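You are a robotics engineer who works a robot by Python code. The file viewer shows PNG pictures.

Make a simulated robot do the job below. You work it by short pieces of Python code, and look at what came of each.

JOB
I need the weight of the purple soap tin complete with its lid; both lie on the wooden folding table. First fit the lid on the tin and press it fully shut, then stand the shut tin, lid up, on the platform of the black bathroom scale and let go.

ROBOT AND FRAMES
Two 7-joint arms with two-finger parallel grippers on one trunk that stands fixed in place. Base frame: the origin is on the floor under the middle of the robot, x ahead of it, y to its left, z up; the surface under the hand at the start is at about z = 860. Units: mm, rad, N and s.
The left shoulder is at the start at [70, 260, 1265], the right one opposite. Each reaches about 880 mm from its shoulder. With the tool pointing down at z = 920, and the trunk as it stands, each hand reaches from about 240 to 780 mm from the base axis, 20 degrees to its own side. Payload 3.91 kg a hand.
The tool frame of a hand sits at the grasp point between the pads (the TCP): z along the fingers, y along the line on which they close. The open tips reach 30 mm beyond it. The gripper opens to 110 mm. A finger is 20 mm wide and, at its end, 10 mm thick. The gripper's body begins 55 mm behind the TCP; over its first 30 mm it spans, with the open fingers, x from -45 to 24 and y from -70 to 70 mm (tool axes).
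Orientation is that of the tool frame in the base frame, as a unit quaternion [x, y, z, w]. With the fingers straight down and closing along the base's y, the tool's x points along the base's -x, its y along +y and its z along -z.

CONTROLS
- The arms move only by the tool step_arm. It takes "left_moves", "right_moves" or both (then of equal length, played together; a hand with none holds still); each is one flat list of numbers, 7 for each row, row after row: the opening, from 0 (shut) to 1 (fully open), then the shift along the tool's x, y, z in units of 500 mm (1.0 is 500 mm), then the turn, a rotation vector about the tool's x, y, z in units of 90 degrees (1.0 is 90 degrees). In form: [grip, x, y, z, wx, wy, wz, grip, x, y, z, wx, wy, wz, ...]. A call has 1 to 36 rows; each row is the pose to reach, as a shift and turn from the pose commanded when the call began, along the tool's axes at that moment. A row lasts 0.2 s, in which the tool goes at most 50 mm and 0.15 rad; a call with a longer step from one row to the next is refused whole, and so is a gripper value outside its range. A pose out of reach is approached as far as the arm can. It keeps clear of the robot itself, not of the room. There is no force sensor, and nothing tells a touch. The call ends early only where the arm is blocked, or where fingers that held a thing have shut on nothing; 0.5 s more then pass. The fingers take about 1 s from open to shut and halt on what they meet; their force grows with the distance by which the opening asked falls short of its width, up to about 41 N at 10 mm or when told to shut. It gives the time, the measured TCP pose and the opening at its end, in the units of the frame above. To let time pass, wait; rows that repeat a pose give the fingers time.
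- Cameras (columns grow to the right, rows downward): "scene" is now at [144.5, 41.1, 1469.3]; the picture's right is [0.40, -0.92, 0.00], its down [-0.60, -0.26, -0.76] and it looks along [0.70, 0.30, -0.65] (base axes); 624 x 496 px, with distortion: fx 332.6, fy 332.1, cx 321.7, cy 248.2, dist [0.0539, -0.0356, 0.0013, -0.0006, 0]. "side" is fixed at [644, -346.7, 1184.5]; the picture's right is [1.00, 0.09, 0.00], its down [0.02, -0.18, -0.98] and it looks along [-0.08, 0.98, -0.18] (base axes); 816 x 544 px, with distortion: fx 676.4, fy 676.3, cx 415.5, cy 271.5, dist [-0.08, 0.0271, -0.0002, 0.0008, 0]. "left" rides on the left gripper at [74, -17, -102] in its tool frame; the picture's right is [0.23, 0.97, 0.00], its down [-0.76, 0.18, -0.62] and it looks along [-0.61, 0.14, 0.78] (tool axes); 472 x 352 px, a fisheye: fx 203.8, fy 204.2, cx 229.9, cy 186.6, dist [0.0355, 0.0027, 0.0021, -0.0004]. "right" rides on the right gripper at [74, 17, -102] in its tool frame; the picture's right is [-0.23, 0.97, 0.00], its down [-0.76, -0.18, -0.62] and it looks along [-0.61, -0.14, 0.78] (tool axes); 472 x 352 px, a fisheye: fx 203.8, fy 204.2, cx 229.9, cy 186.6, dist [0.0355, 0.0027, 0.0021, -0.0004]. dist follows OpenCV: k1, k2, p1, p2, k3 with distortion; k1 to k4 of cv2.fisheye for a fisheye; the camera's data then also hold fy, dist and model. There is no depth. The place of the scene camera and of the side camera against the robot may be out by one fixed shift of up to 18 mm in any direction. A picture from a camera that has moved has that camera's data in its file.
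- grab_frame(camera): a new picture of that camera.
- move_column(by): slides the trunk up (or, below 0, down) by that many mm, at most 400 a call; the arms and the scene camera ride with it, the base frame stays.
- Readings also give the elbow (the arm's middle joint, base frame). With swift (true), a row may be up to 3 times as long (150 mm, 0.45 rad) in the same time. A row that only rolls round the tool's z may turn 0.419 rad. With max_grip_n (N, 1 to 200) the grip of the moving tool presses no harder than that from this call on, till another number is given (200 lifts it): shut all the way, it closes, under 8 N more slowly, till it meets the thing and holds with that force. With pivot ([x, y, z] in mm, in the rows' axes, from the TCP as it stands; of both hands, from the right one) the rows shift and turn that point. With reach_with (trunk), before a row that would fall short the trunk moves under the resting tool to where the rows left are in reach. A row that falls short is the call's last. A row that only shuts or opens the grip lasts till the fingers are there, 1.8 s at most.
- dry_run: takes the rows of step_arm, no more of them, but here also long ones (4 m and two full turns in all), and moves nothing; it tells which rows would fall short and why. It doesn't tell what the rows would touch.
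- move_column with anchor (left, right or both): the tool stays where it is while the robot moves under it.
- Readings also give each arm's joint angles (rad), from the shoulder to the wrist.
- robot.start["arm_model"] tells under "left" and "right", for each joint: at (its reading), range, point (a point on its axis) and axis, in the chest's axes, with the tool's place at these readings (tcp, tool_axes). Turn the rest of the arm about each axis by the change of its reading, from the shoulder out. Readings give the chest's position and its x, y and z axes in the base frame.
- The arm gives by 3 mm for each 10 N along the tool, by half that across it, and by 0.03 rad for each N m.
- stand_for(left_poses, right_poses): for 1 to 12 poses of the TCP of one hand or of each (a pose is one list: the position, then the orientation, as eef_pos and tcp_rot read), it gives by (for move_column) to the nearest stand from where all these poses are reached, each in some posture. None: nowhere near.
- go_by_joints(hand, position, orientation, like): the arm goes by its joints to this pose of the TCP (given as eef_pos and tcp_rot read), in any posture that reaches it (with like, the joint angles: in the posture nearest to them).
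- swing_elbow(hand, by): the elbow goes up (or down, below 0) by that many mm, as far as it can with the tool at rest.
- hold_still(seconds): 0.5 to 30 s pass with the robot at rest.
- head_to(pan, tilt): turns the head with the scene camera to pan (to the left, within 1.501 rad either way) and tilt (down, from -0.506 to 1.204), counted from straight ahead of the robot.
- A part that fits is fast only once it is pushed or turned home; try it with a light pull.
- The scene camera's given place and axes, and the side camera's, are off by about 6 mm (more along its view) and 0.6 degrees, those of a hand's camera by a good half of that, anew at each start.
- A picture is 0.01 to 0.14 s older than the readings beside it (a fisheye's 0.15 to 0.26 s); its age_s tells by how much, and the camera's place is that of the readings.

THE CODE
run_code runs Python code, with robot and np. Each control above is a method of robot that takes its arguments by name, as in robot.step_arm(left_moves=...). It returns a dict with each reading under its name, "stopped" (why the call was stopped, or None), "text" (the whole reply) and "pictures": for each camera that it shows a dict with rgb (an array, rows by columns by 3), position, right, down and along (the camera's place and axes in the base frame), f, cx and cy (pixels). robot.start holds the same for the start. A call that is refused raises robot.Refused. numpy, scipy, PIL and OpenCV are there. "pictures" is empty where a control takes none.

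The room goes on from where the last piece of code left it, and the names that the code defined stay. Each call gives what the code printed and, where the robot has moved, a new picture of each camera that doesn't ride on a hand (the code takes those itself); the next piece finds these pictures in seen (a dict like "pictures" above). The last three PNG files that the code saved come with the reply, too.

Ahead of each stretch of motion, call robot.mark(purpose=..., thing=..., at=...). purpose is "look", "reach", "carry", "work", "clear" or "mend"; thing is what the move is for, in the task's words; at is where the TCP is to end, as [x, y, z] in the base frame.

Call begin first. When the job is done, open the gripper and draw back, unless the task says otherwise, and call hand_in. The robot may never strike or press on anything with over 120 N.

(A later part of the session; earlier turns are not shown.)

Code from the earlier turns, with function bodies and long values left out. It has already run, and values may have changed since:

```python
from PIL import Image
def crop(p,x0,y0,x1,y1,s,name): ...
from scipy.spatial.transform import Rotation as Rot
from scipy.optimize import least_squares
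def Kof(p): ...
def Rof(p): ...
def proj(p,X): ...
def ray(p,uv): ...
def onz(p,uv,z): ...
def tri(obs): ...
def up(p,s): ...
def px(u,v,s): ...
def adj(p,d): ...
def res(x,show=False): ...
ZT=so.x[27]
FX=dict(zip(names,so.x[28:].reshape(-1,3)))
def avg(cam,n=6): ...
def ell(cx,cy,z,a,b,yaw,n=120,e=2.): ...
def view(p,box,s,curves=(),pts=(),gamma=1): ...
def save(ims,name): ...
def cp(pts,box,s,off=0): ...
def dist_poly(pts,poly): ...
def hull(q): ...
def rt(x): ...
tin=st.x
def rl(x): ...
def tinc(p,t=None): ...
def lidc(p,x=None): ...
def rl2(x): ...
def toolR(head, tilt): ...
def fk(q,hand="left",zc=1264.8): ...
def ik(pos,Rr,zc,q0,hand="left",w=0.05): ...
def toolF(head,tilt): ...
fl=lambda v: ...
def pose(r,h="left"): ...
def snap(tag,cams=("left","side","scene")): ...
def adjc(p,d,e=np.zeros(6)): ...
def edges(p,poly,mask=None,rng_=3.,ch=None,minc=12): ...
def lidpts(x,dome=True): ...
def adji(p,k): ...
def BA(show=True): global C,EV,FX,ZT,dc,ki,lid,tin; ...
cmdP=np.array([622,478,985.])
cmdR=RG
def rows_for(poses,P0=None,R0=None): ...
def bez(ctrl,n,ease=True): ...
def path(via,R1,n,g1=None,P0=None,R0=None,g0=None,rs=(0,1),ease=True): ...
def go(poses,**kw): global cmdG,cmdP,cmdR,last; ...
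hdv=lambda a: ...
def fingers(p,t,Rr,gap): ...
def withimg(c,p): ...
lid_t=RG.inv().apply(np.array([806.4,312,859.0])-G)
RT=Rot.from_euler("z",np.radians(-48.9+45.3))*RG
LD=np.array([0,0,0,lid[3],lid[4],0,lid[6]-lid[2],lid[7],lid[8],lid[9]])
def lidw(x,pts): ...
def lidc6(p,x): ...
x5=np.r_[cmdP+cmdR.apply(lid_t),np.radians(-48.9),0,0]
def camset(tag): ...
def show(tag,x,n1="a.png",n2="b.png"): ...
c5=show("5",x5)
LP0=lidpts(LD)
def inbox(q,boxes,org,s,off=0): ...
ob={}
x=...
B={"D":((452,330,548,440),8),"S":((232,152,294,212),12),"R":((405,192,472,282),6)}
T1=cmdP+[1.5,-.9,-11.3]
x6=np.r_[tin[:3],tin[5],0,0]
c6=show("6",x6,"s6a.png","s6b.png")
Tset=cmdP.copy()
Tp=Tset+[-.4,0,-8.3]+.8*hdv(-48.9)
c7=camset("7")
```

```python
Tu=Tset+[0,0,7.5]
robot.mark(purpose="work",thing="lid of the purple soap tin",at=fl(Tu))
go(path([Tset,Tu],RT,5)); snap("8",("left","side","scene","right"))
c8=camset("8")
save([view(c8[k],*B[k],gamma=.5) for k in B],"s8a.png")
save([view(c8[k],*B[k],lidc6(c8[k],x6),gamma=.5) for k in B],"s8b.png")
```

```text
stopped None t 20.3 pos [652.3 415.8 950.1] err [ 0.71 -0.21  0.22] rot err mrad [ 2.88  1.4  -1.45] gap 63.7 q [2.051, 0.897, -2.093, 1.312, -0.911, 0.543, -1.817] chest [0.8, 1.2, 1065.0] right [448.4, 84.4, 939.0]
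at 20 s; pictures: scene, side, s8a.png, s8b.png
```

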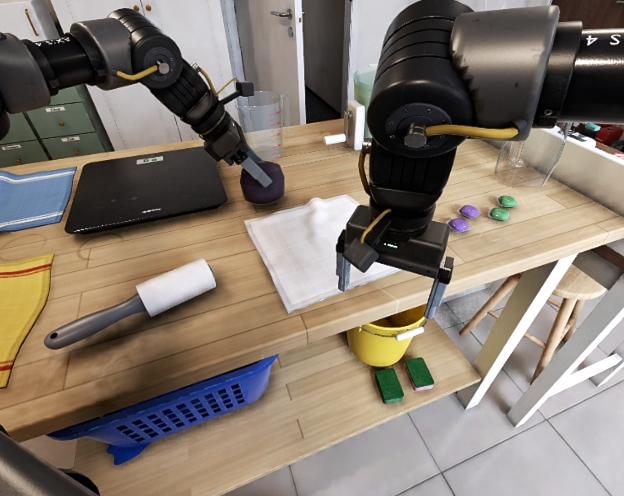

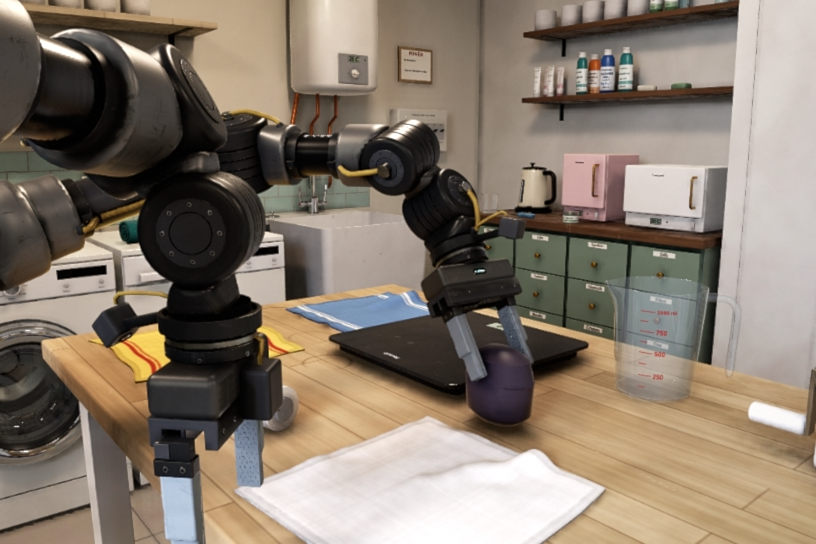

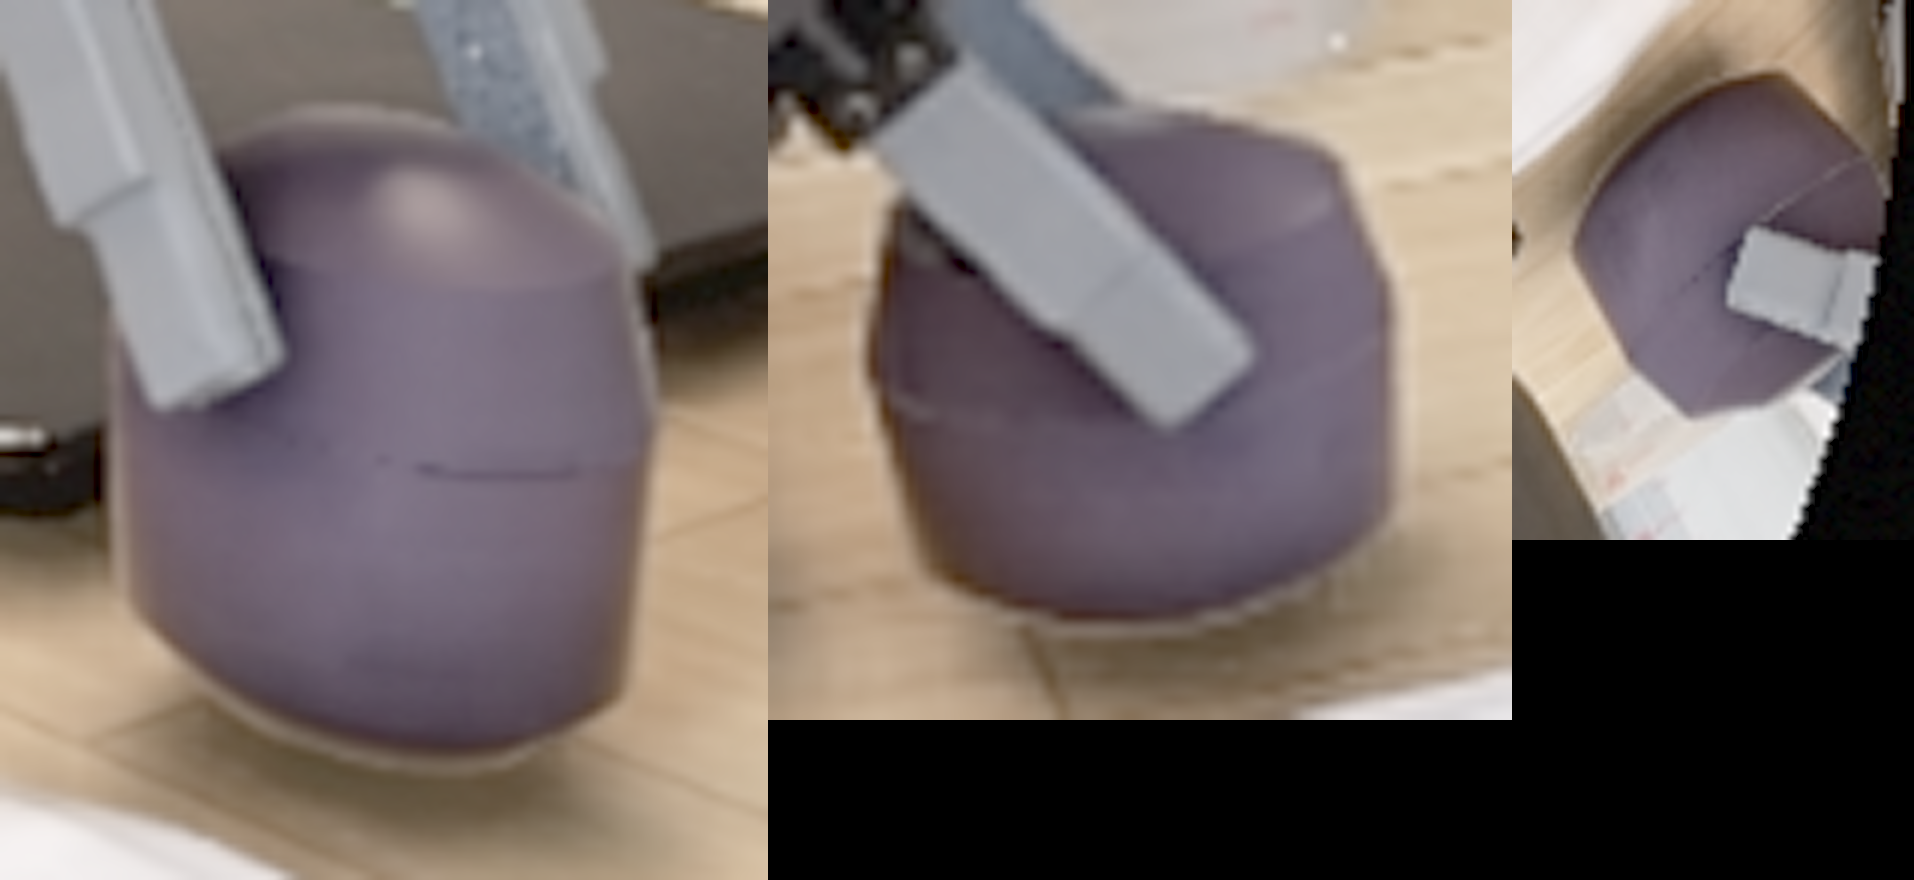

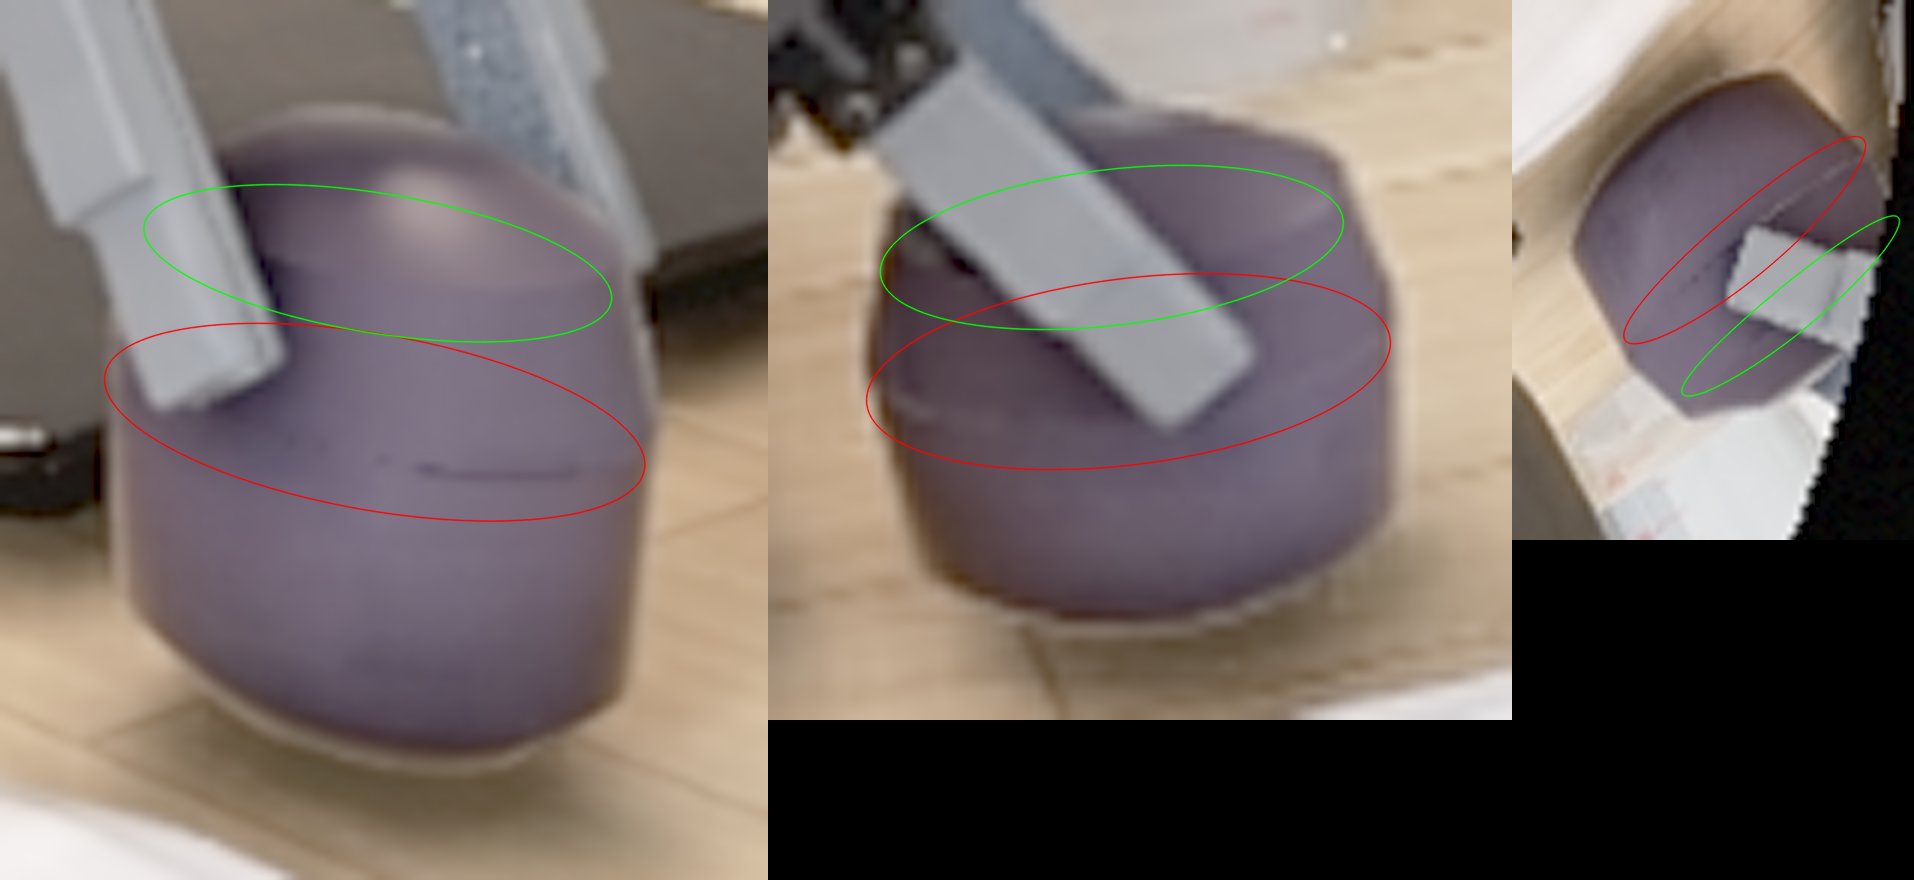

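```python
print(FX["logo"],FX["disp"],ZT)
hs=(FX["logo"][2]+FX["disp"][2])/2-ZT
RS=Rot.from_euler("z",np.radians(48))*RT
TS=np.r_[(np.array([597,664,0])-RS.apply(lid_t))[:2],942.1+hs]; print(hs,TS)
robot.mark(purpose="carry",thing="shut purple soap tin",at=fl(TS))
ps=path([cmdP+[0,0,75],cmdP+[-5,30,55],TS+[5,-25,45],TS+[0,0,6]],RS,16,rs=(.05,.92))
print(np.array([p+Rr.apply(lid_t)-[0,0,50.7] for g_,p,Rr in ps]))
d=robot.dry_run(left_moves=rows_for(ps))["text"]; print(d)
if d.startswith("every"):
    go(ps); snap("9"); c9=camset("9")
    x9=np.r_[cmdP+cmdR.apply(lid_t),np.radians(-.9),0,0]
    save([view(c9["D"],(390,270,520,380),7,lidc6(c9["D"],x9),gamma=.5),view(c9["L"],(0,0,472,352),2,gamma=.6)],"s9a.png")
```

```text
[509.85 580.46 883.11] [676.87 749.11 881.95] 858.7862430261166
23.745880638072208 [586.87 663.58 965.85]
[[658.68 408.78 869.48]
 [658.62 409.1  877.95]
 [658.45 411.32 891.54]
 [656.88 420.35 907.58]
 [652.57 440.16 917.87]
 [646.69 465.47 921.81]
 [640.01 493.27 922.61]
 [632.89 522.2  921.67]
 [625.65 551.09 919.54]
 [618.61 578.8  916.48]
 [612.1  604.2  912.55]
 [606.43 626.25 907.8 ]
 [601.92 643.94 902.26]
 [598.87 655.94 896.22]
 [597.36 662.29 890.85]
 [597.   664.   888.58]]
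every row is in reach
stopped None t 24.4 pos [588.1 664.5 971.8] err [ 1.23  0.92 -0.05] rot err mrad [-2.4  -1.36 -5.59] gap 63.5 q [2.213, 1.19, -2.112, 1.162, -1.115, 0.218, -1.567] chest [0.8, 1.4, 1065.0] right [448.4, 84.5, 938.8]
at 24 s; pictures: scene, side, s9a.png
```

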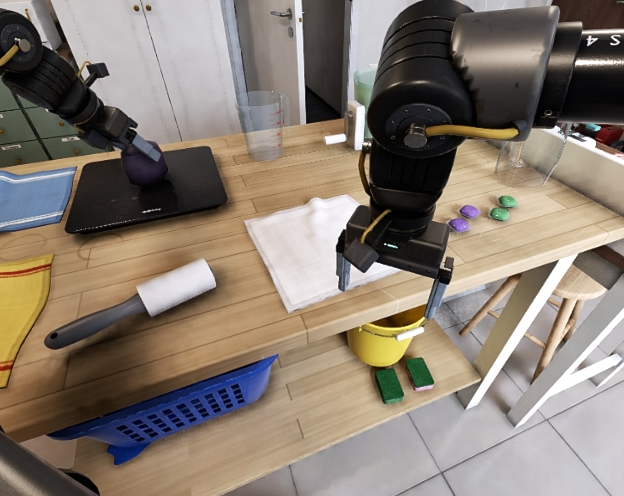

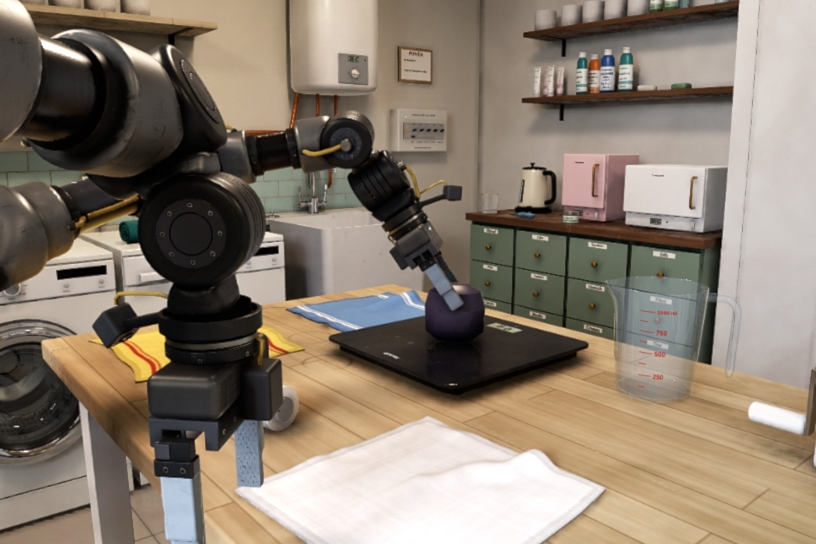

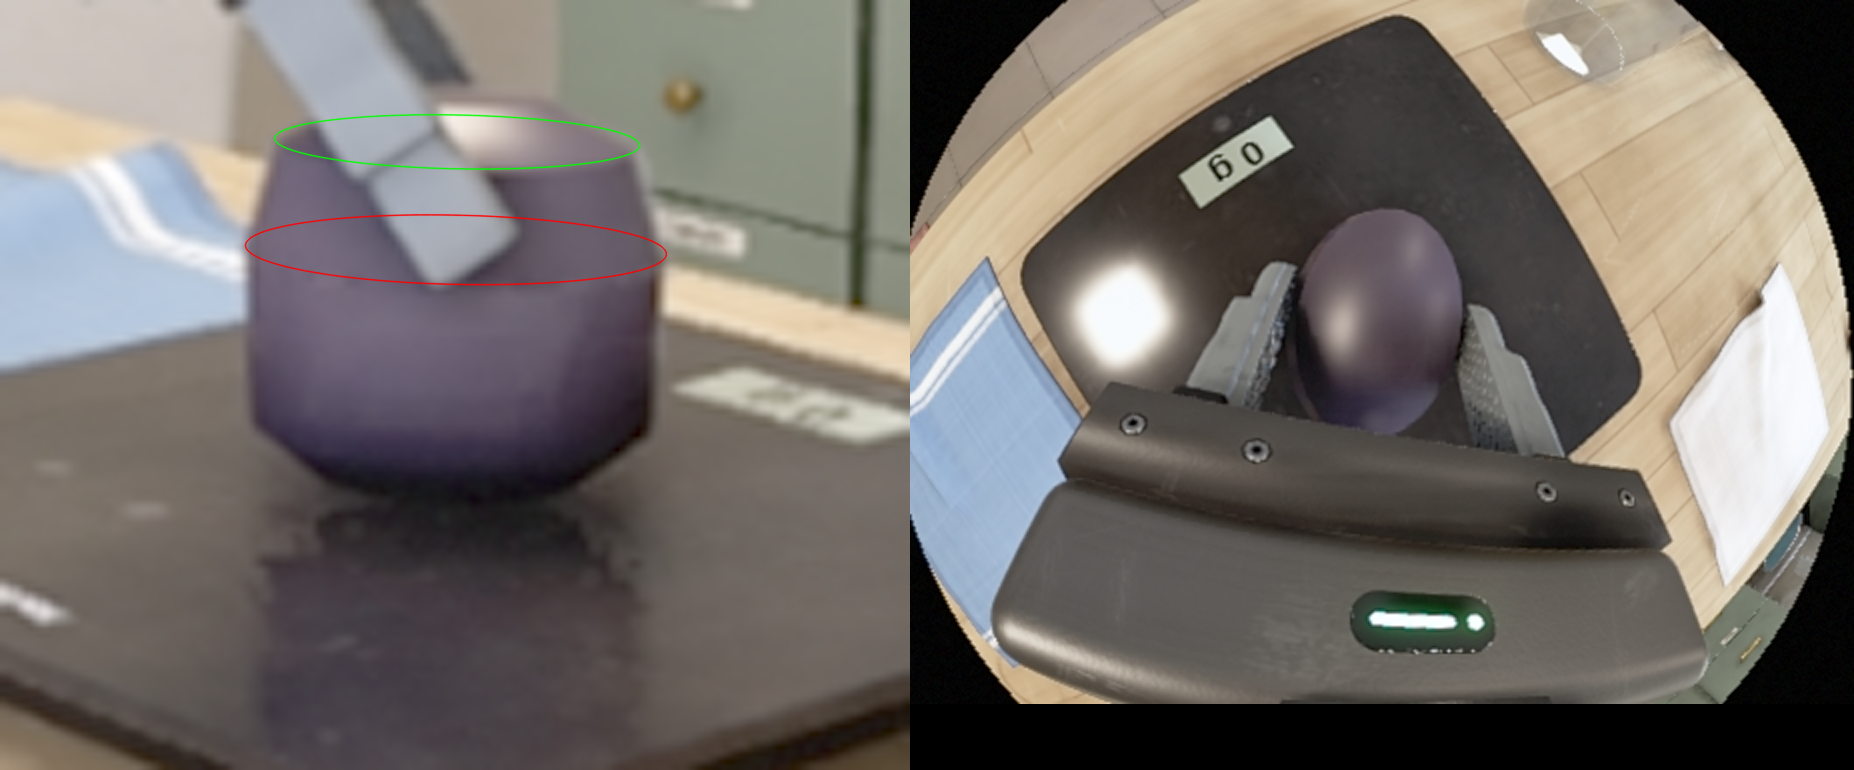

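```python
go(path([TS],RS,4)); snap("10"); c=camset("10")
save([view(c["D"],(390,270,520,380),7,gamma=.5),view(c["L"],(0,0,472,352),2,gamma=.6)],"s10a.png")
```

```text
stopped None t 26.0 pos [586.3 662.8 965.8] err [-0.57 -0.78 -0.05] rot err mrad [-3.01 -5.18 -3.67] gap 63.5 q [2.204, 1.197, -2.11, 1.175, -1.105, 0.213, -1.564] chest [0.6, 1.2, 1065.0] right [448.3, 84.2, 938.8]
at 26 s; pictures: scene, side, s10a.png
```

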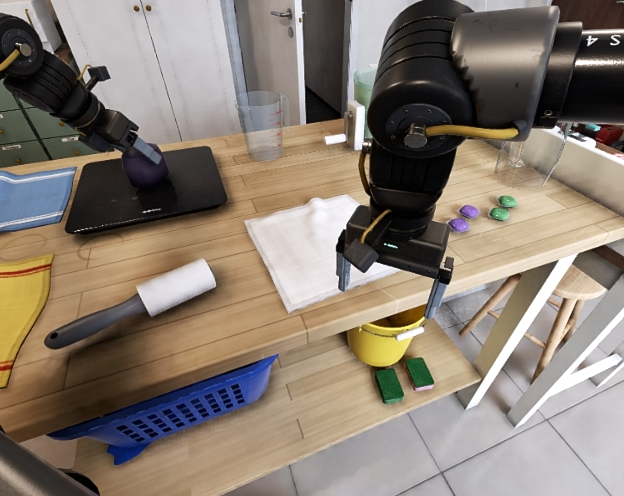

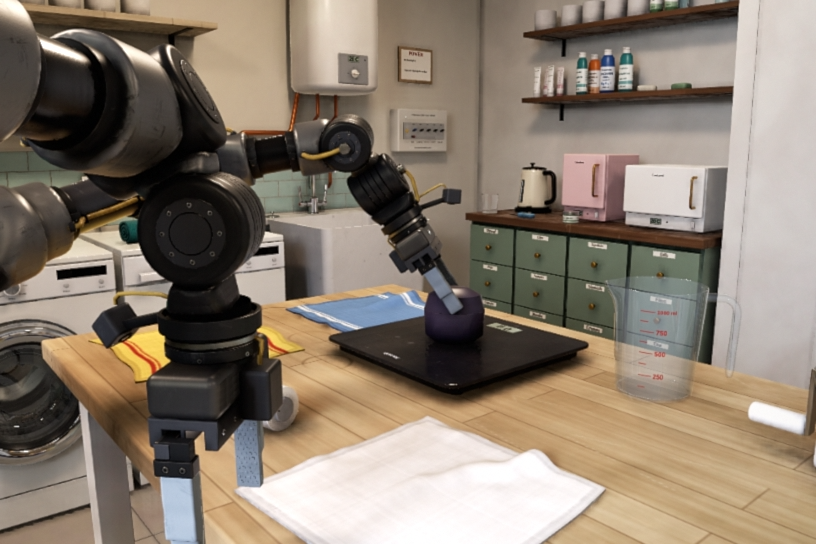

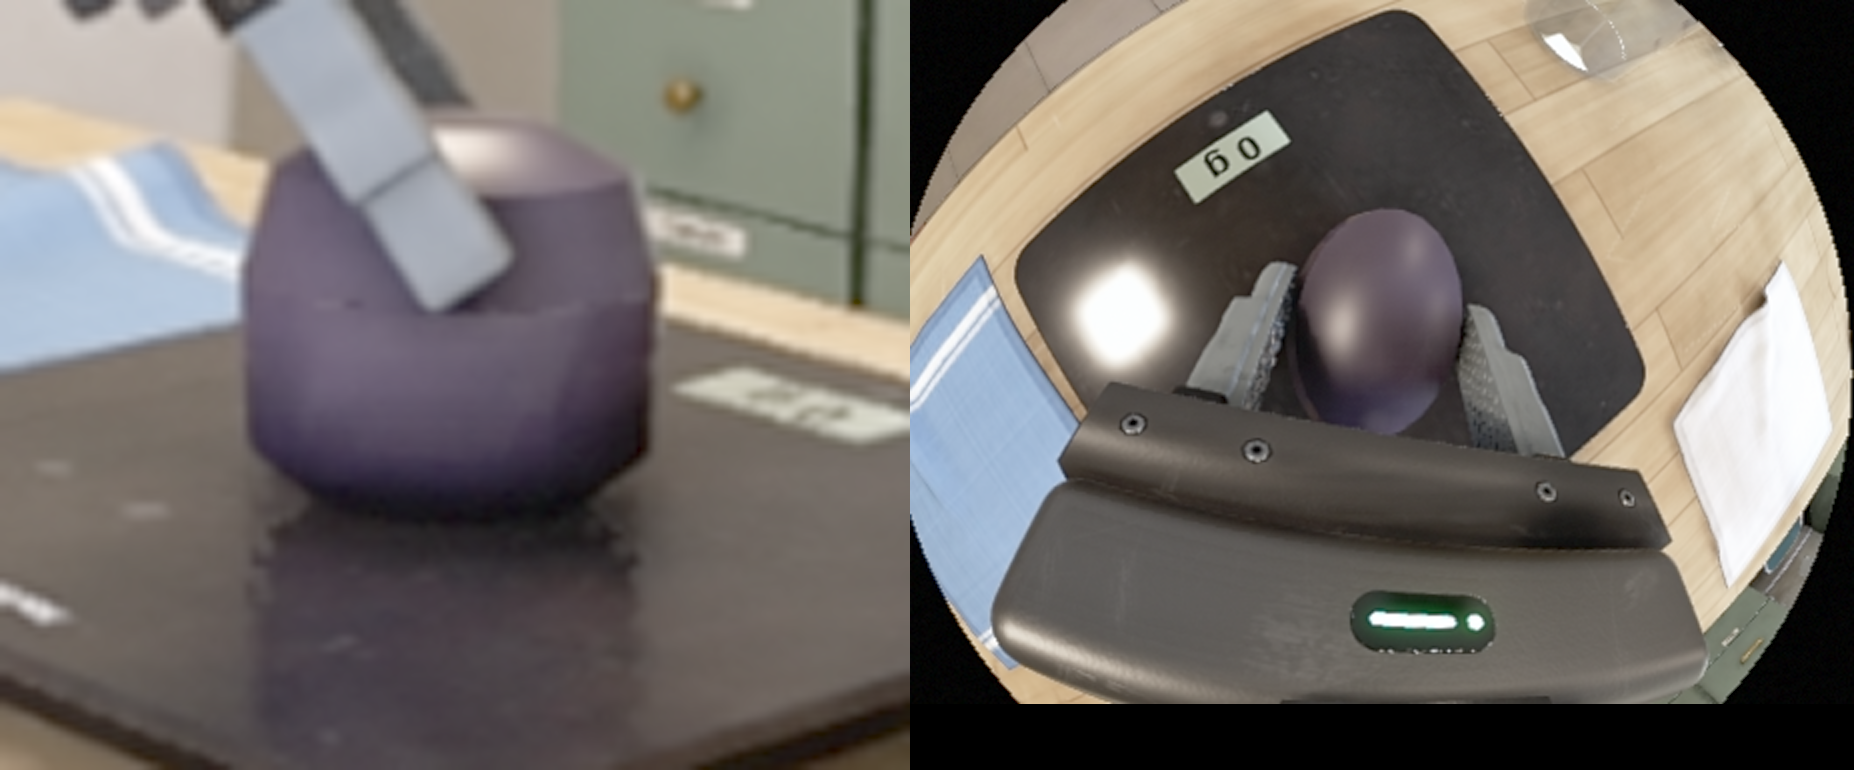

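```python
TS=TS+[0,0,-2]
robot.mark(purpose="carry",thing="shut purple soap tin",at=fl(TS))
go(path([TS],RS,2)); snap("11"); c=camset("11")
save([view(c["D"],(390,270,520,380),7,gamma=.5),view(c["L"],(0,0,472,352),2,gamma=.6)],"s11a.png")
```

```text
stopped None t 26.7 pos [586.2 662.7 965.7] err [-0.67 -0.88  1.85] rot err mrad [ 1.4  -5.21 -4.41] gap 63.5 q [2.201, 1.199, -2.108, 1.176, -1.101, 0.209, -1.564] chest [-0.7, -0.8, 1065.9] right [447.9, 83.9, 939.0]
at 27 s; pictures: scene, side, s11a.png
```

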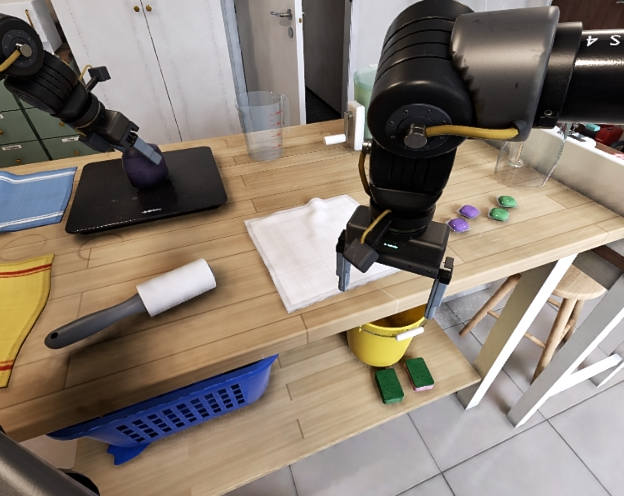

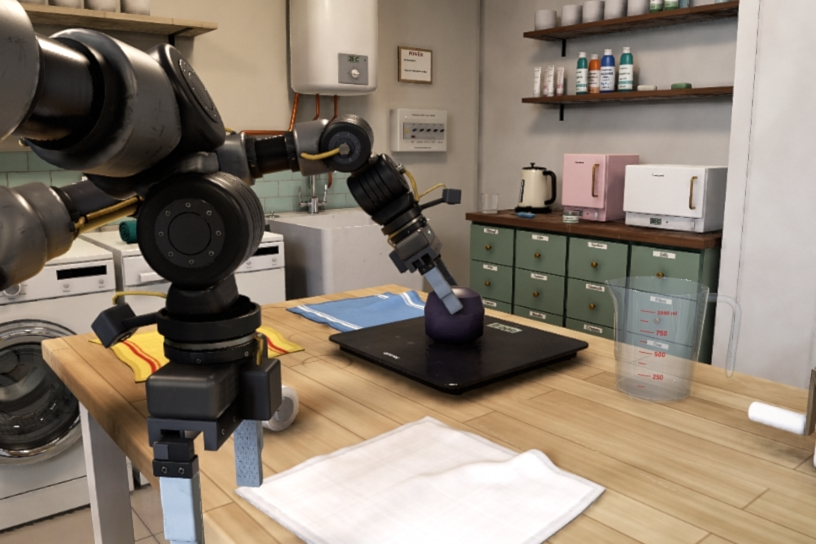

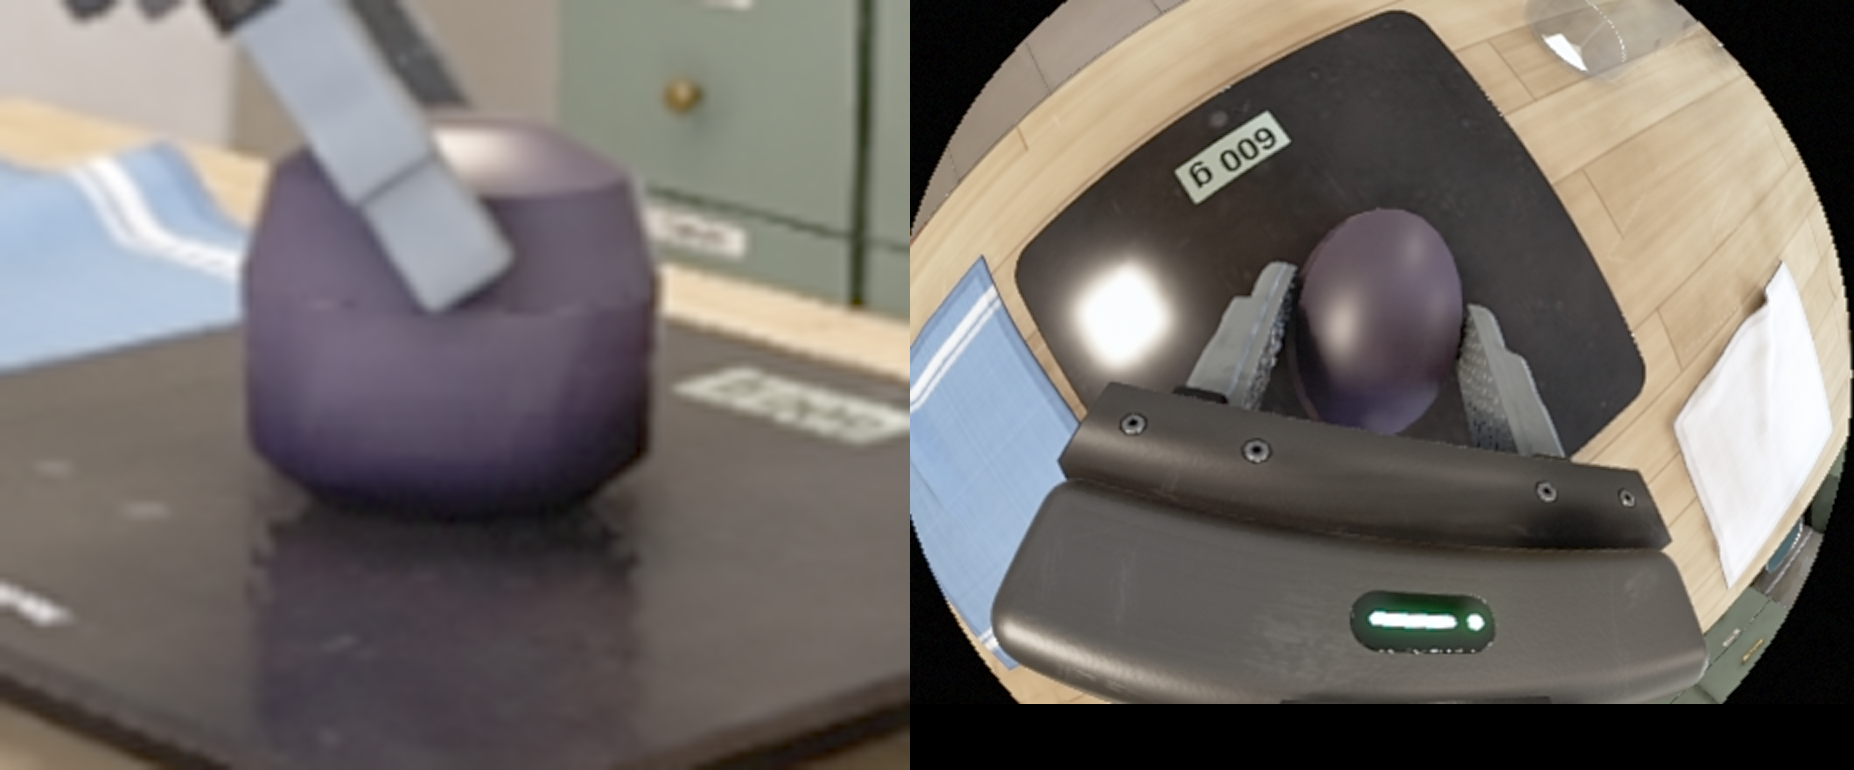

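```python
TE=TS+[-75,-10,125]
robot.mark(purpose="clear",thing="shut purple soap tin",at=fl(TE))
ps=[(.85,TS,RS)]+path([TS+[-15,0,55],TE],RS,8,g0=.85,g1=1.)
d=robot.dry_run(left_moves=rows_for(ps))["text"]; print(d)
if d.startswith("every"):
    go(ps); snap("12"); c=camset("12")
    save([view(c["D"],(390,270,530,380),7,gamma=.5),view(c["L"],(0,0,472,352),2,gamma=.6)],"s12a.png")
    u=proj(c["L"],FX["disp"])[0].astype(int)
    Image.fromarray(view(c["L"],(u[0]-35,u[1]-35,u[0]+35,u[1]+35),9)).rotate(150,Image.BICUBIC).save("s12b.png")
```

```text
every row is in reach
stopped None t 29.4 pos [ 511.5  652.7 1088.4] err [-0.37 -0.88 -0.45] rot err mrad [ 5.27  0.5  -3.26] gap 109.4 q [2.646, 1.21, -2.19, 1.258, -1.464, 0.213, -1.58] chest [-0.8, 0.9, 1065.1] right [448.2, 84.3, 939.0]
at 29 s; pictures: scene, side, s12a.png, s12b.png
```

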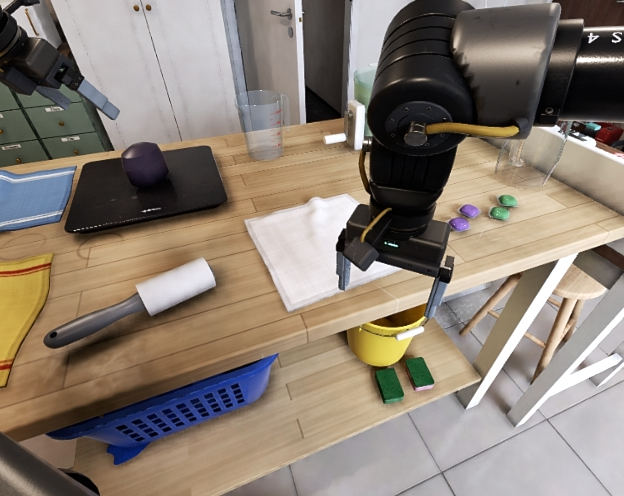

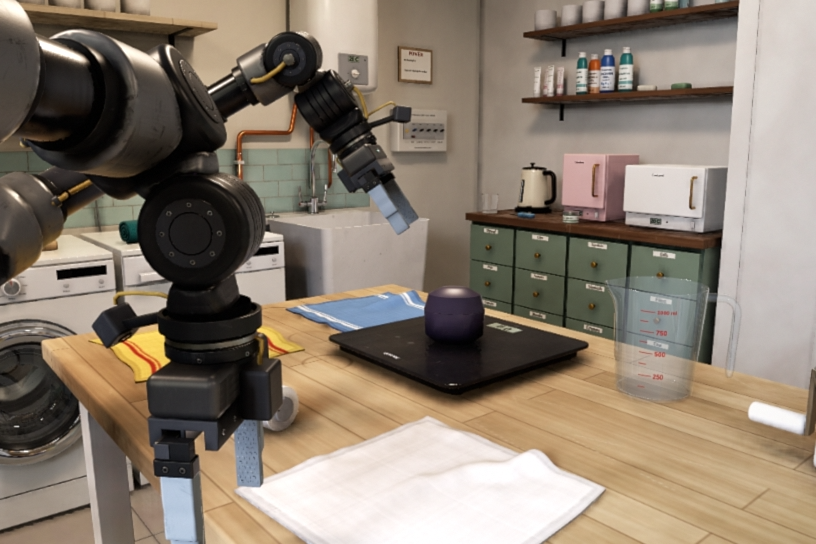

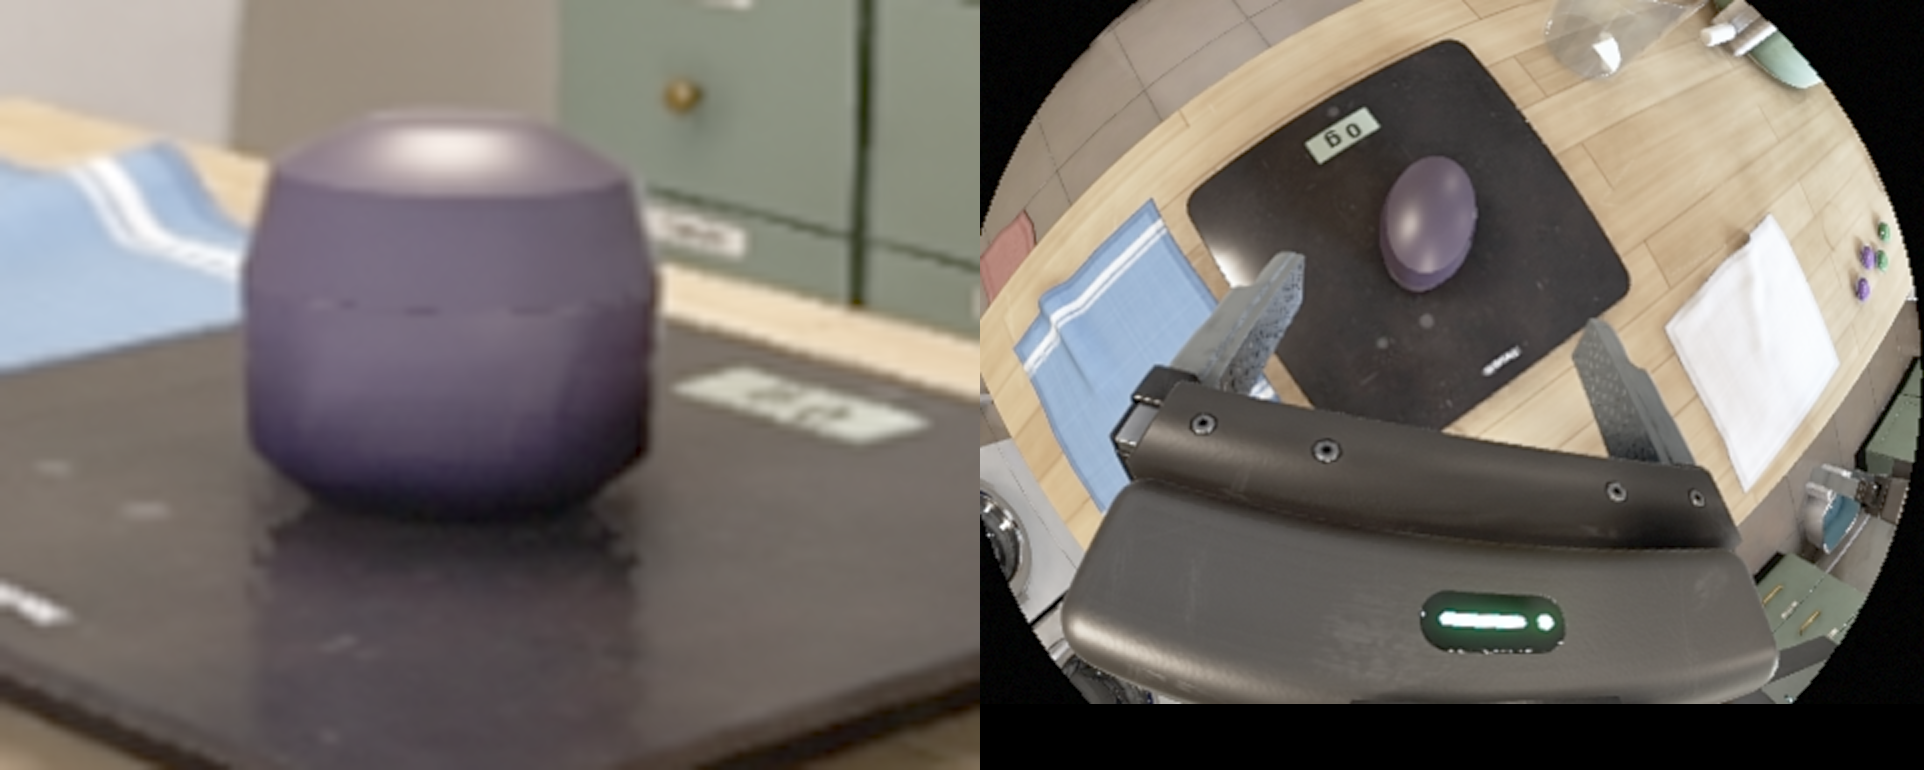

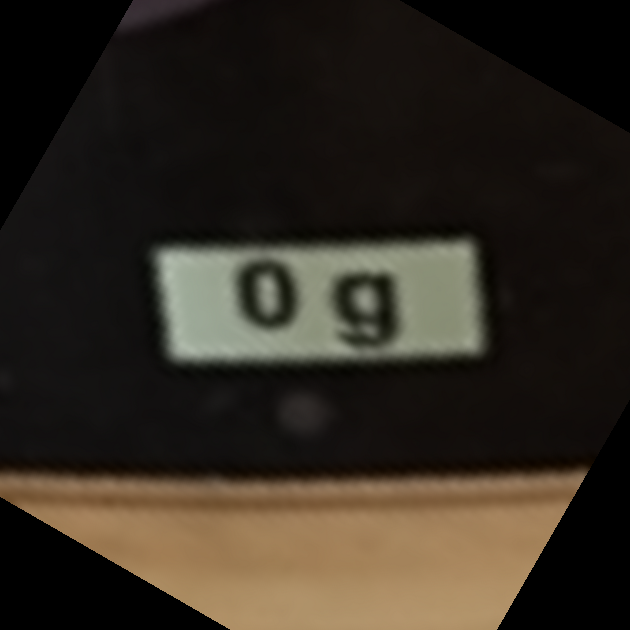

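```python
last=robot.hold_still(seconds=1.5); snap("13"); c=camset("13")
save([view(c["D"],(390,270,530,380),7,gamma=.5),view(c["L"],(130,30,290,170),5,gamma=.6)],"s13a.png")
```

```text
at 31 s; pictures: scene, side, s13a.png
```

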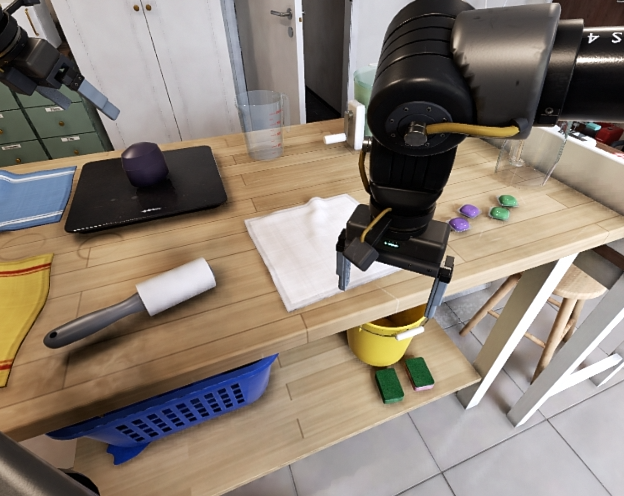

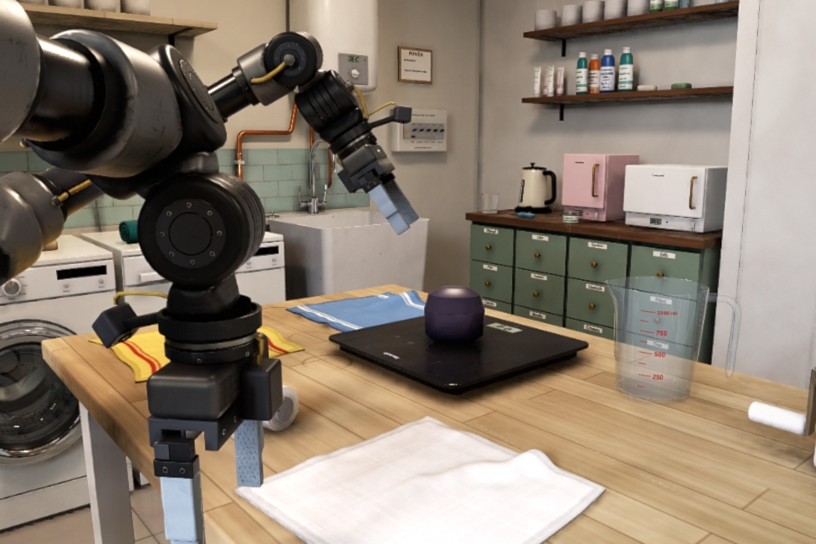

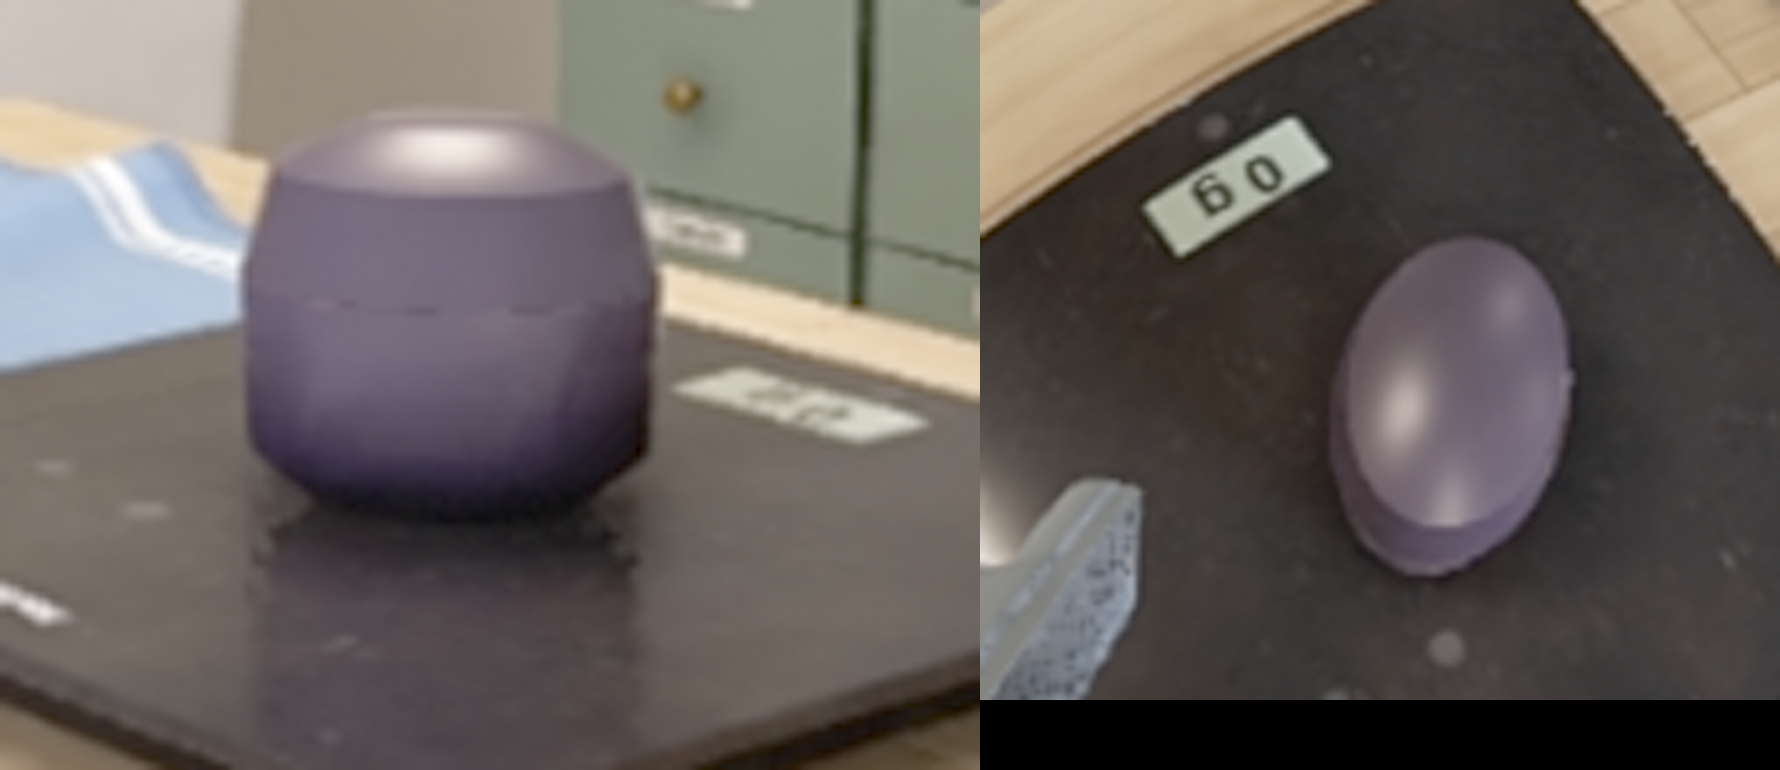

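Request:
hand_in()

```text
Handed in.
```

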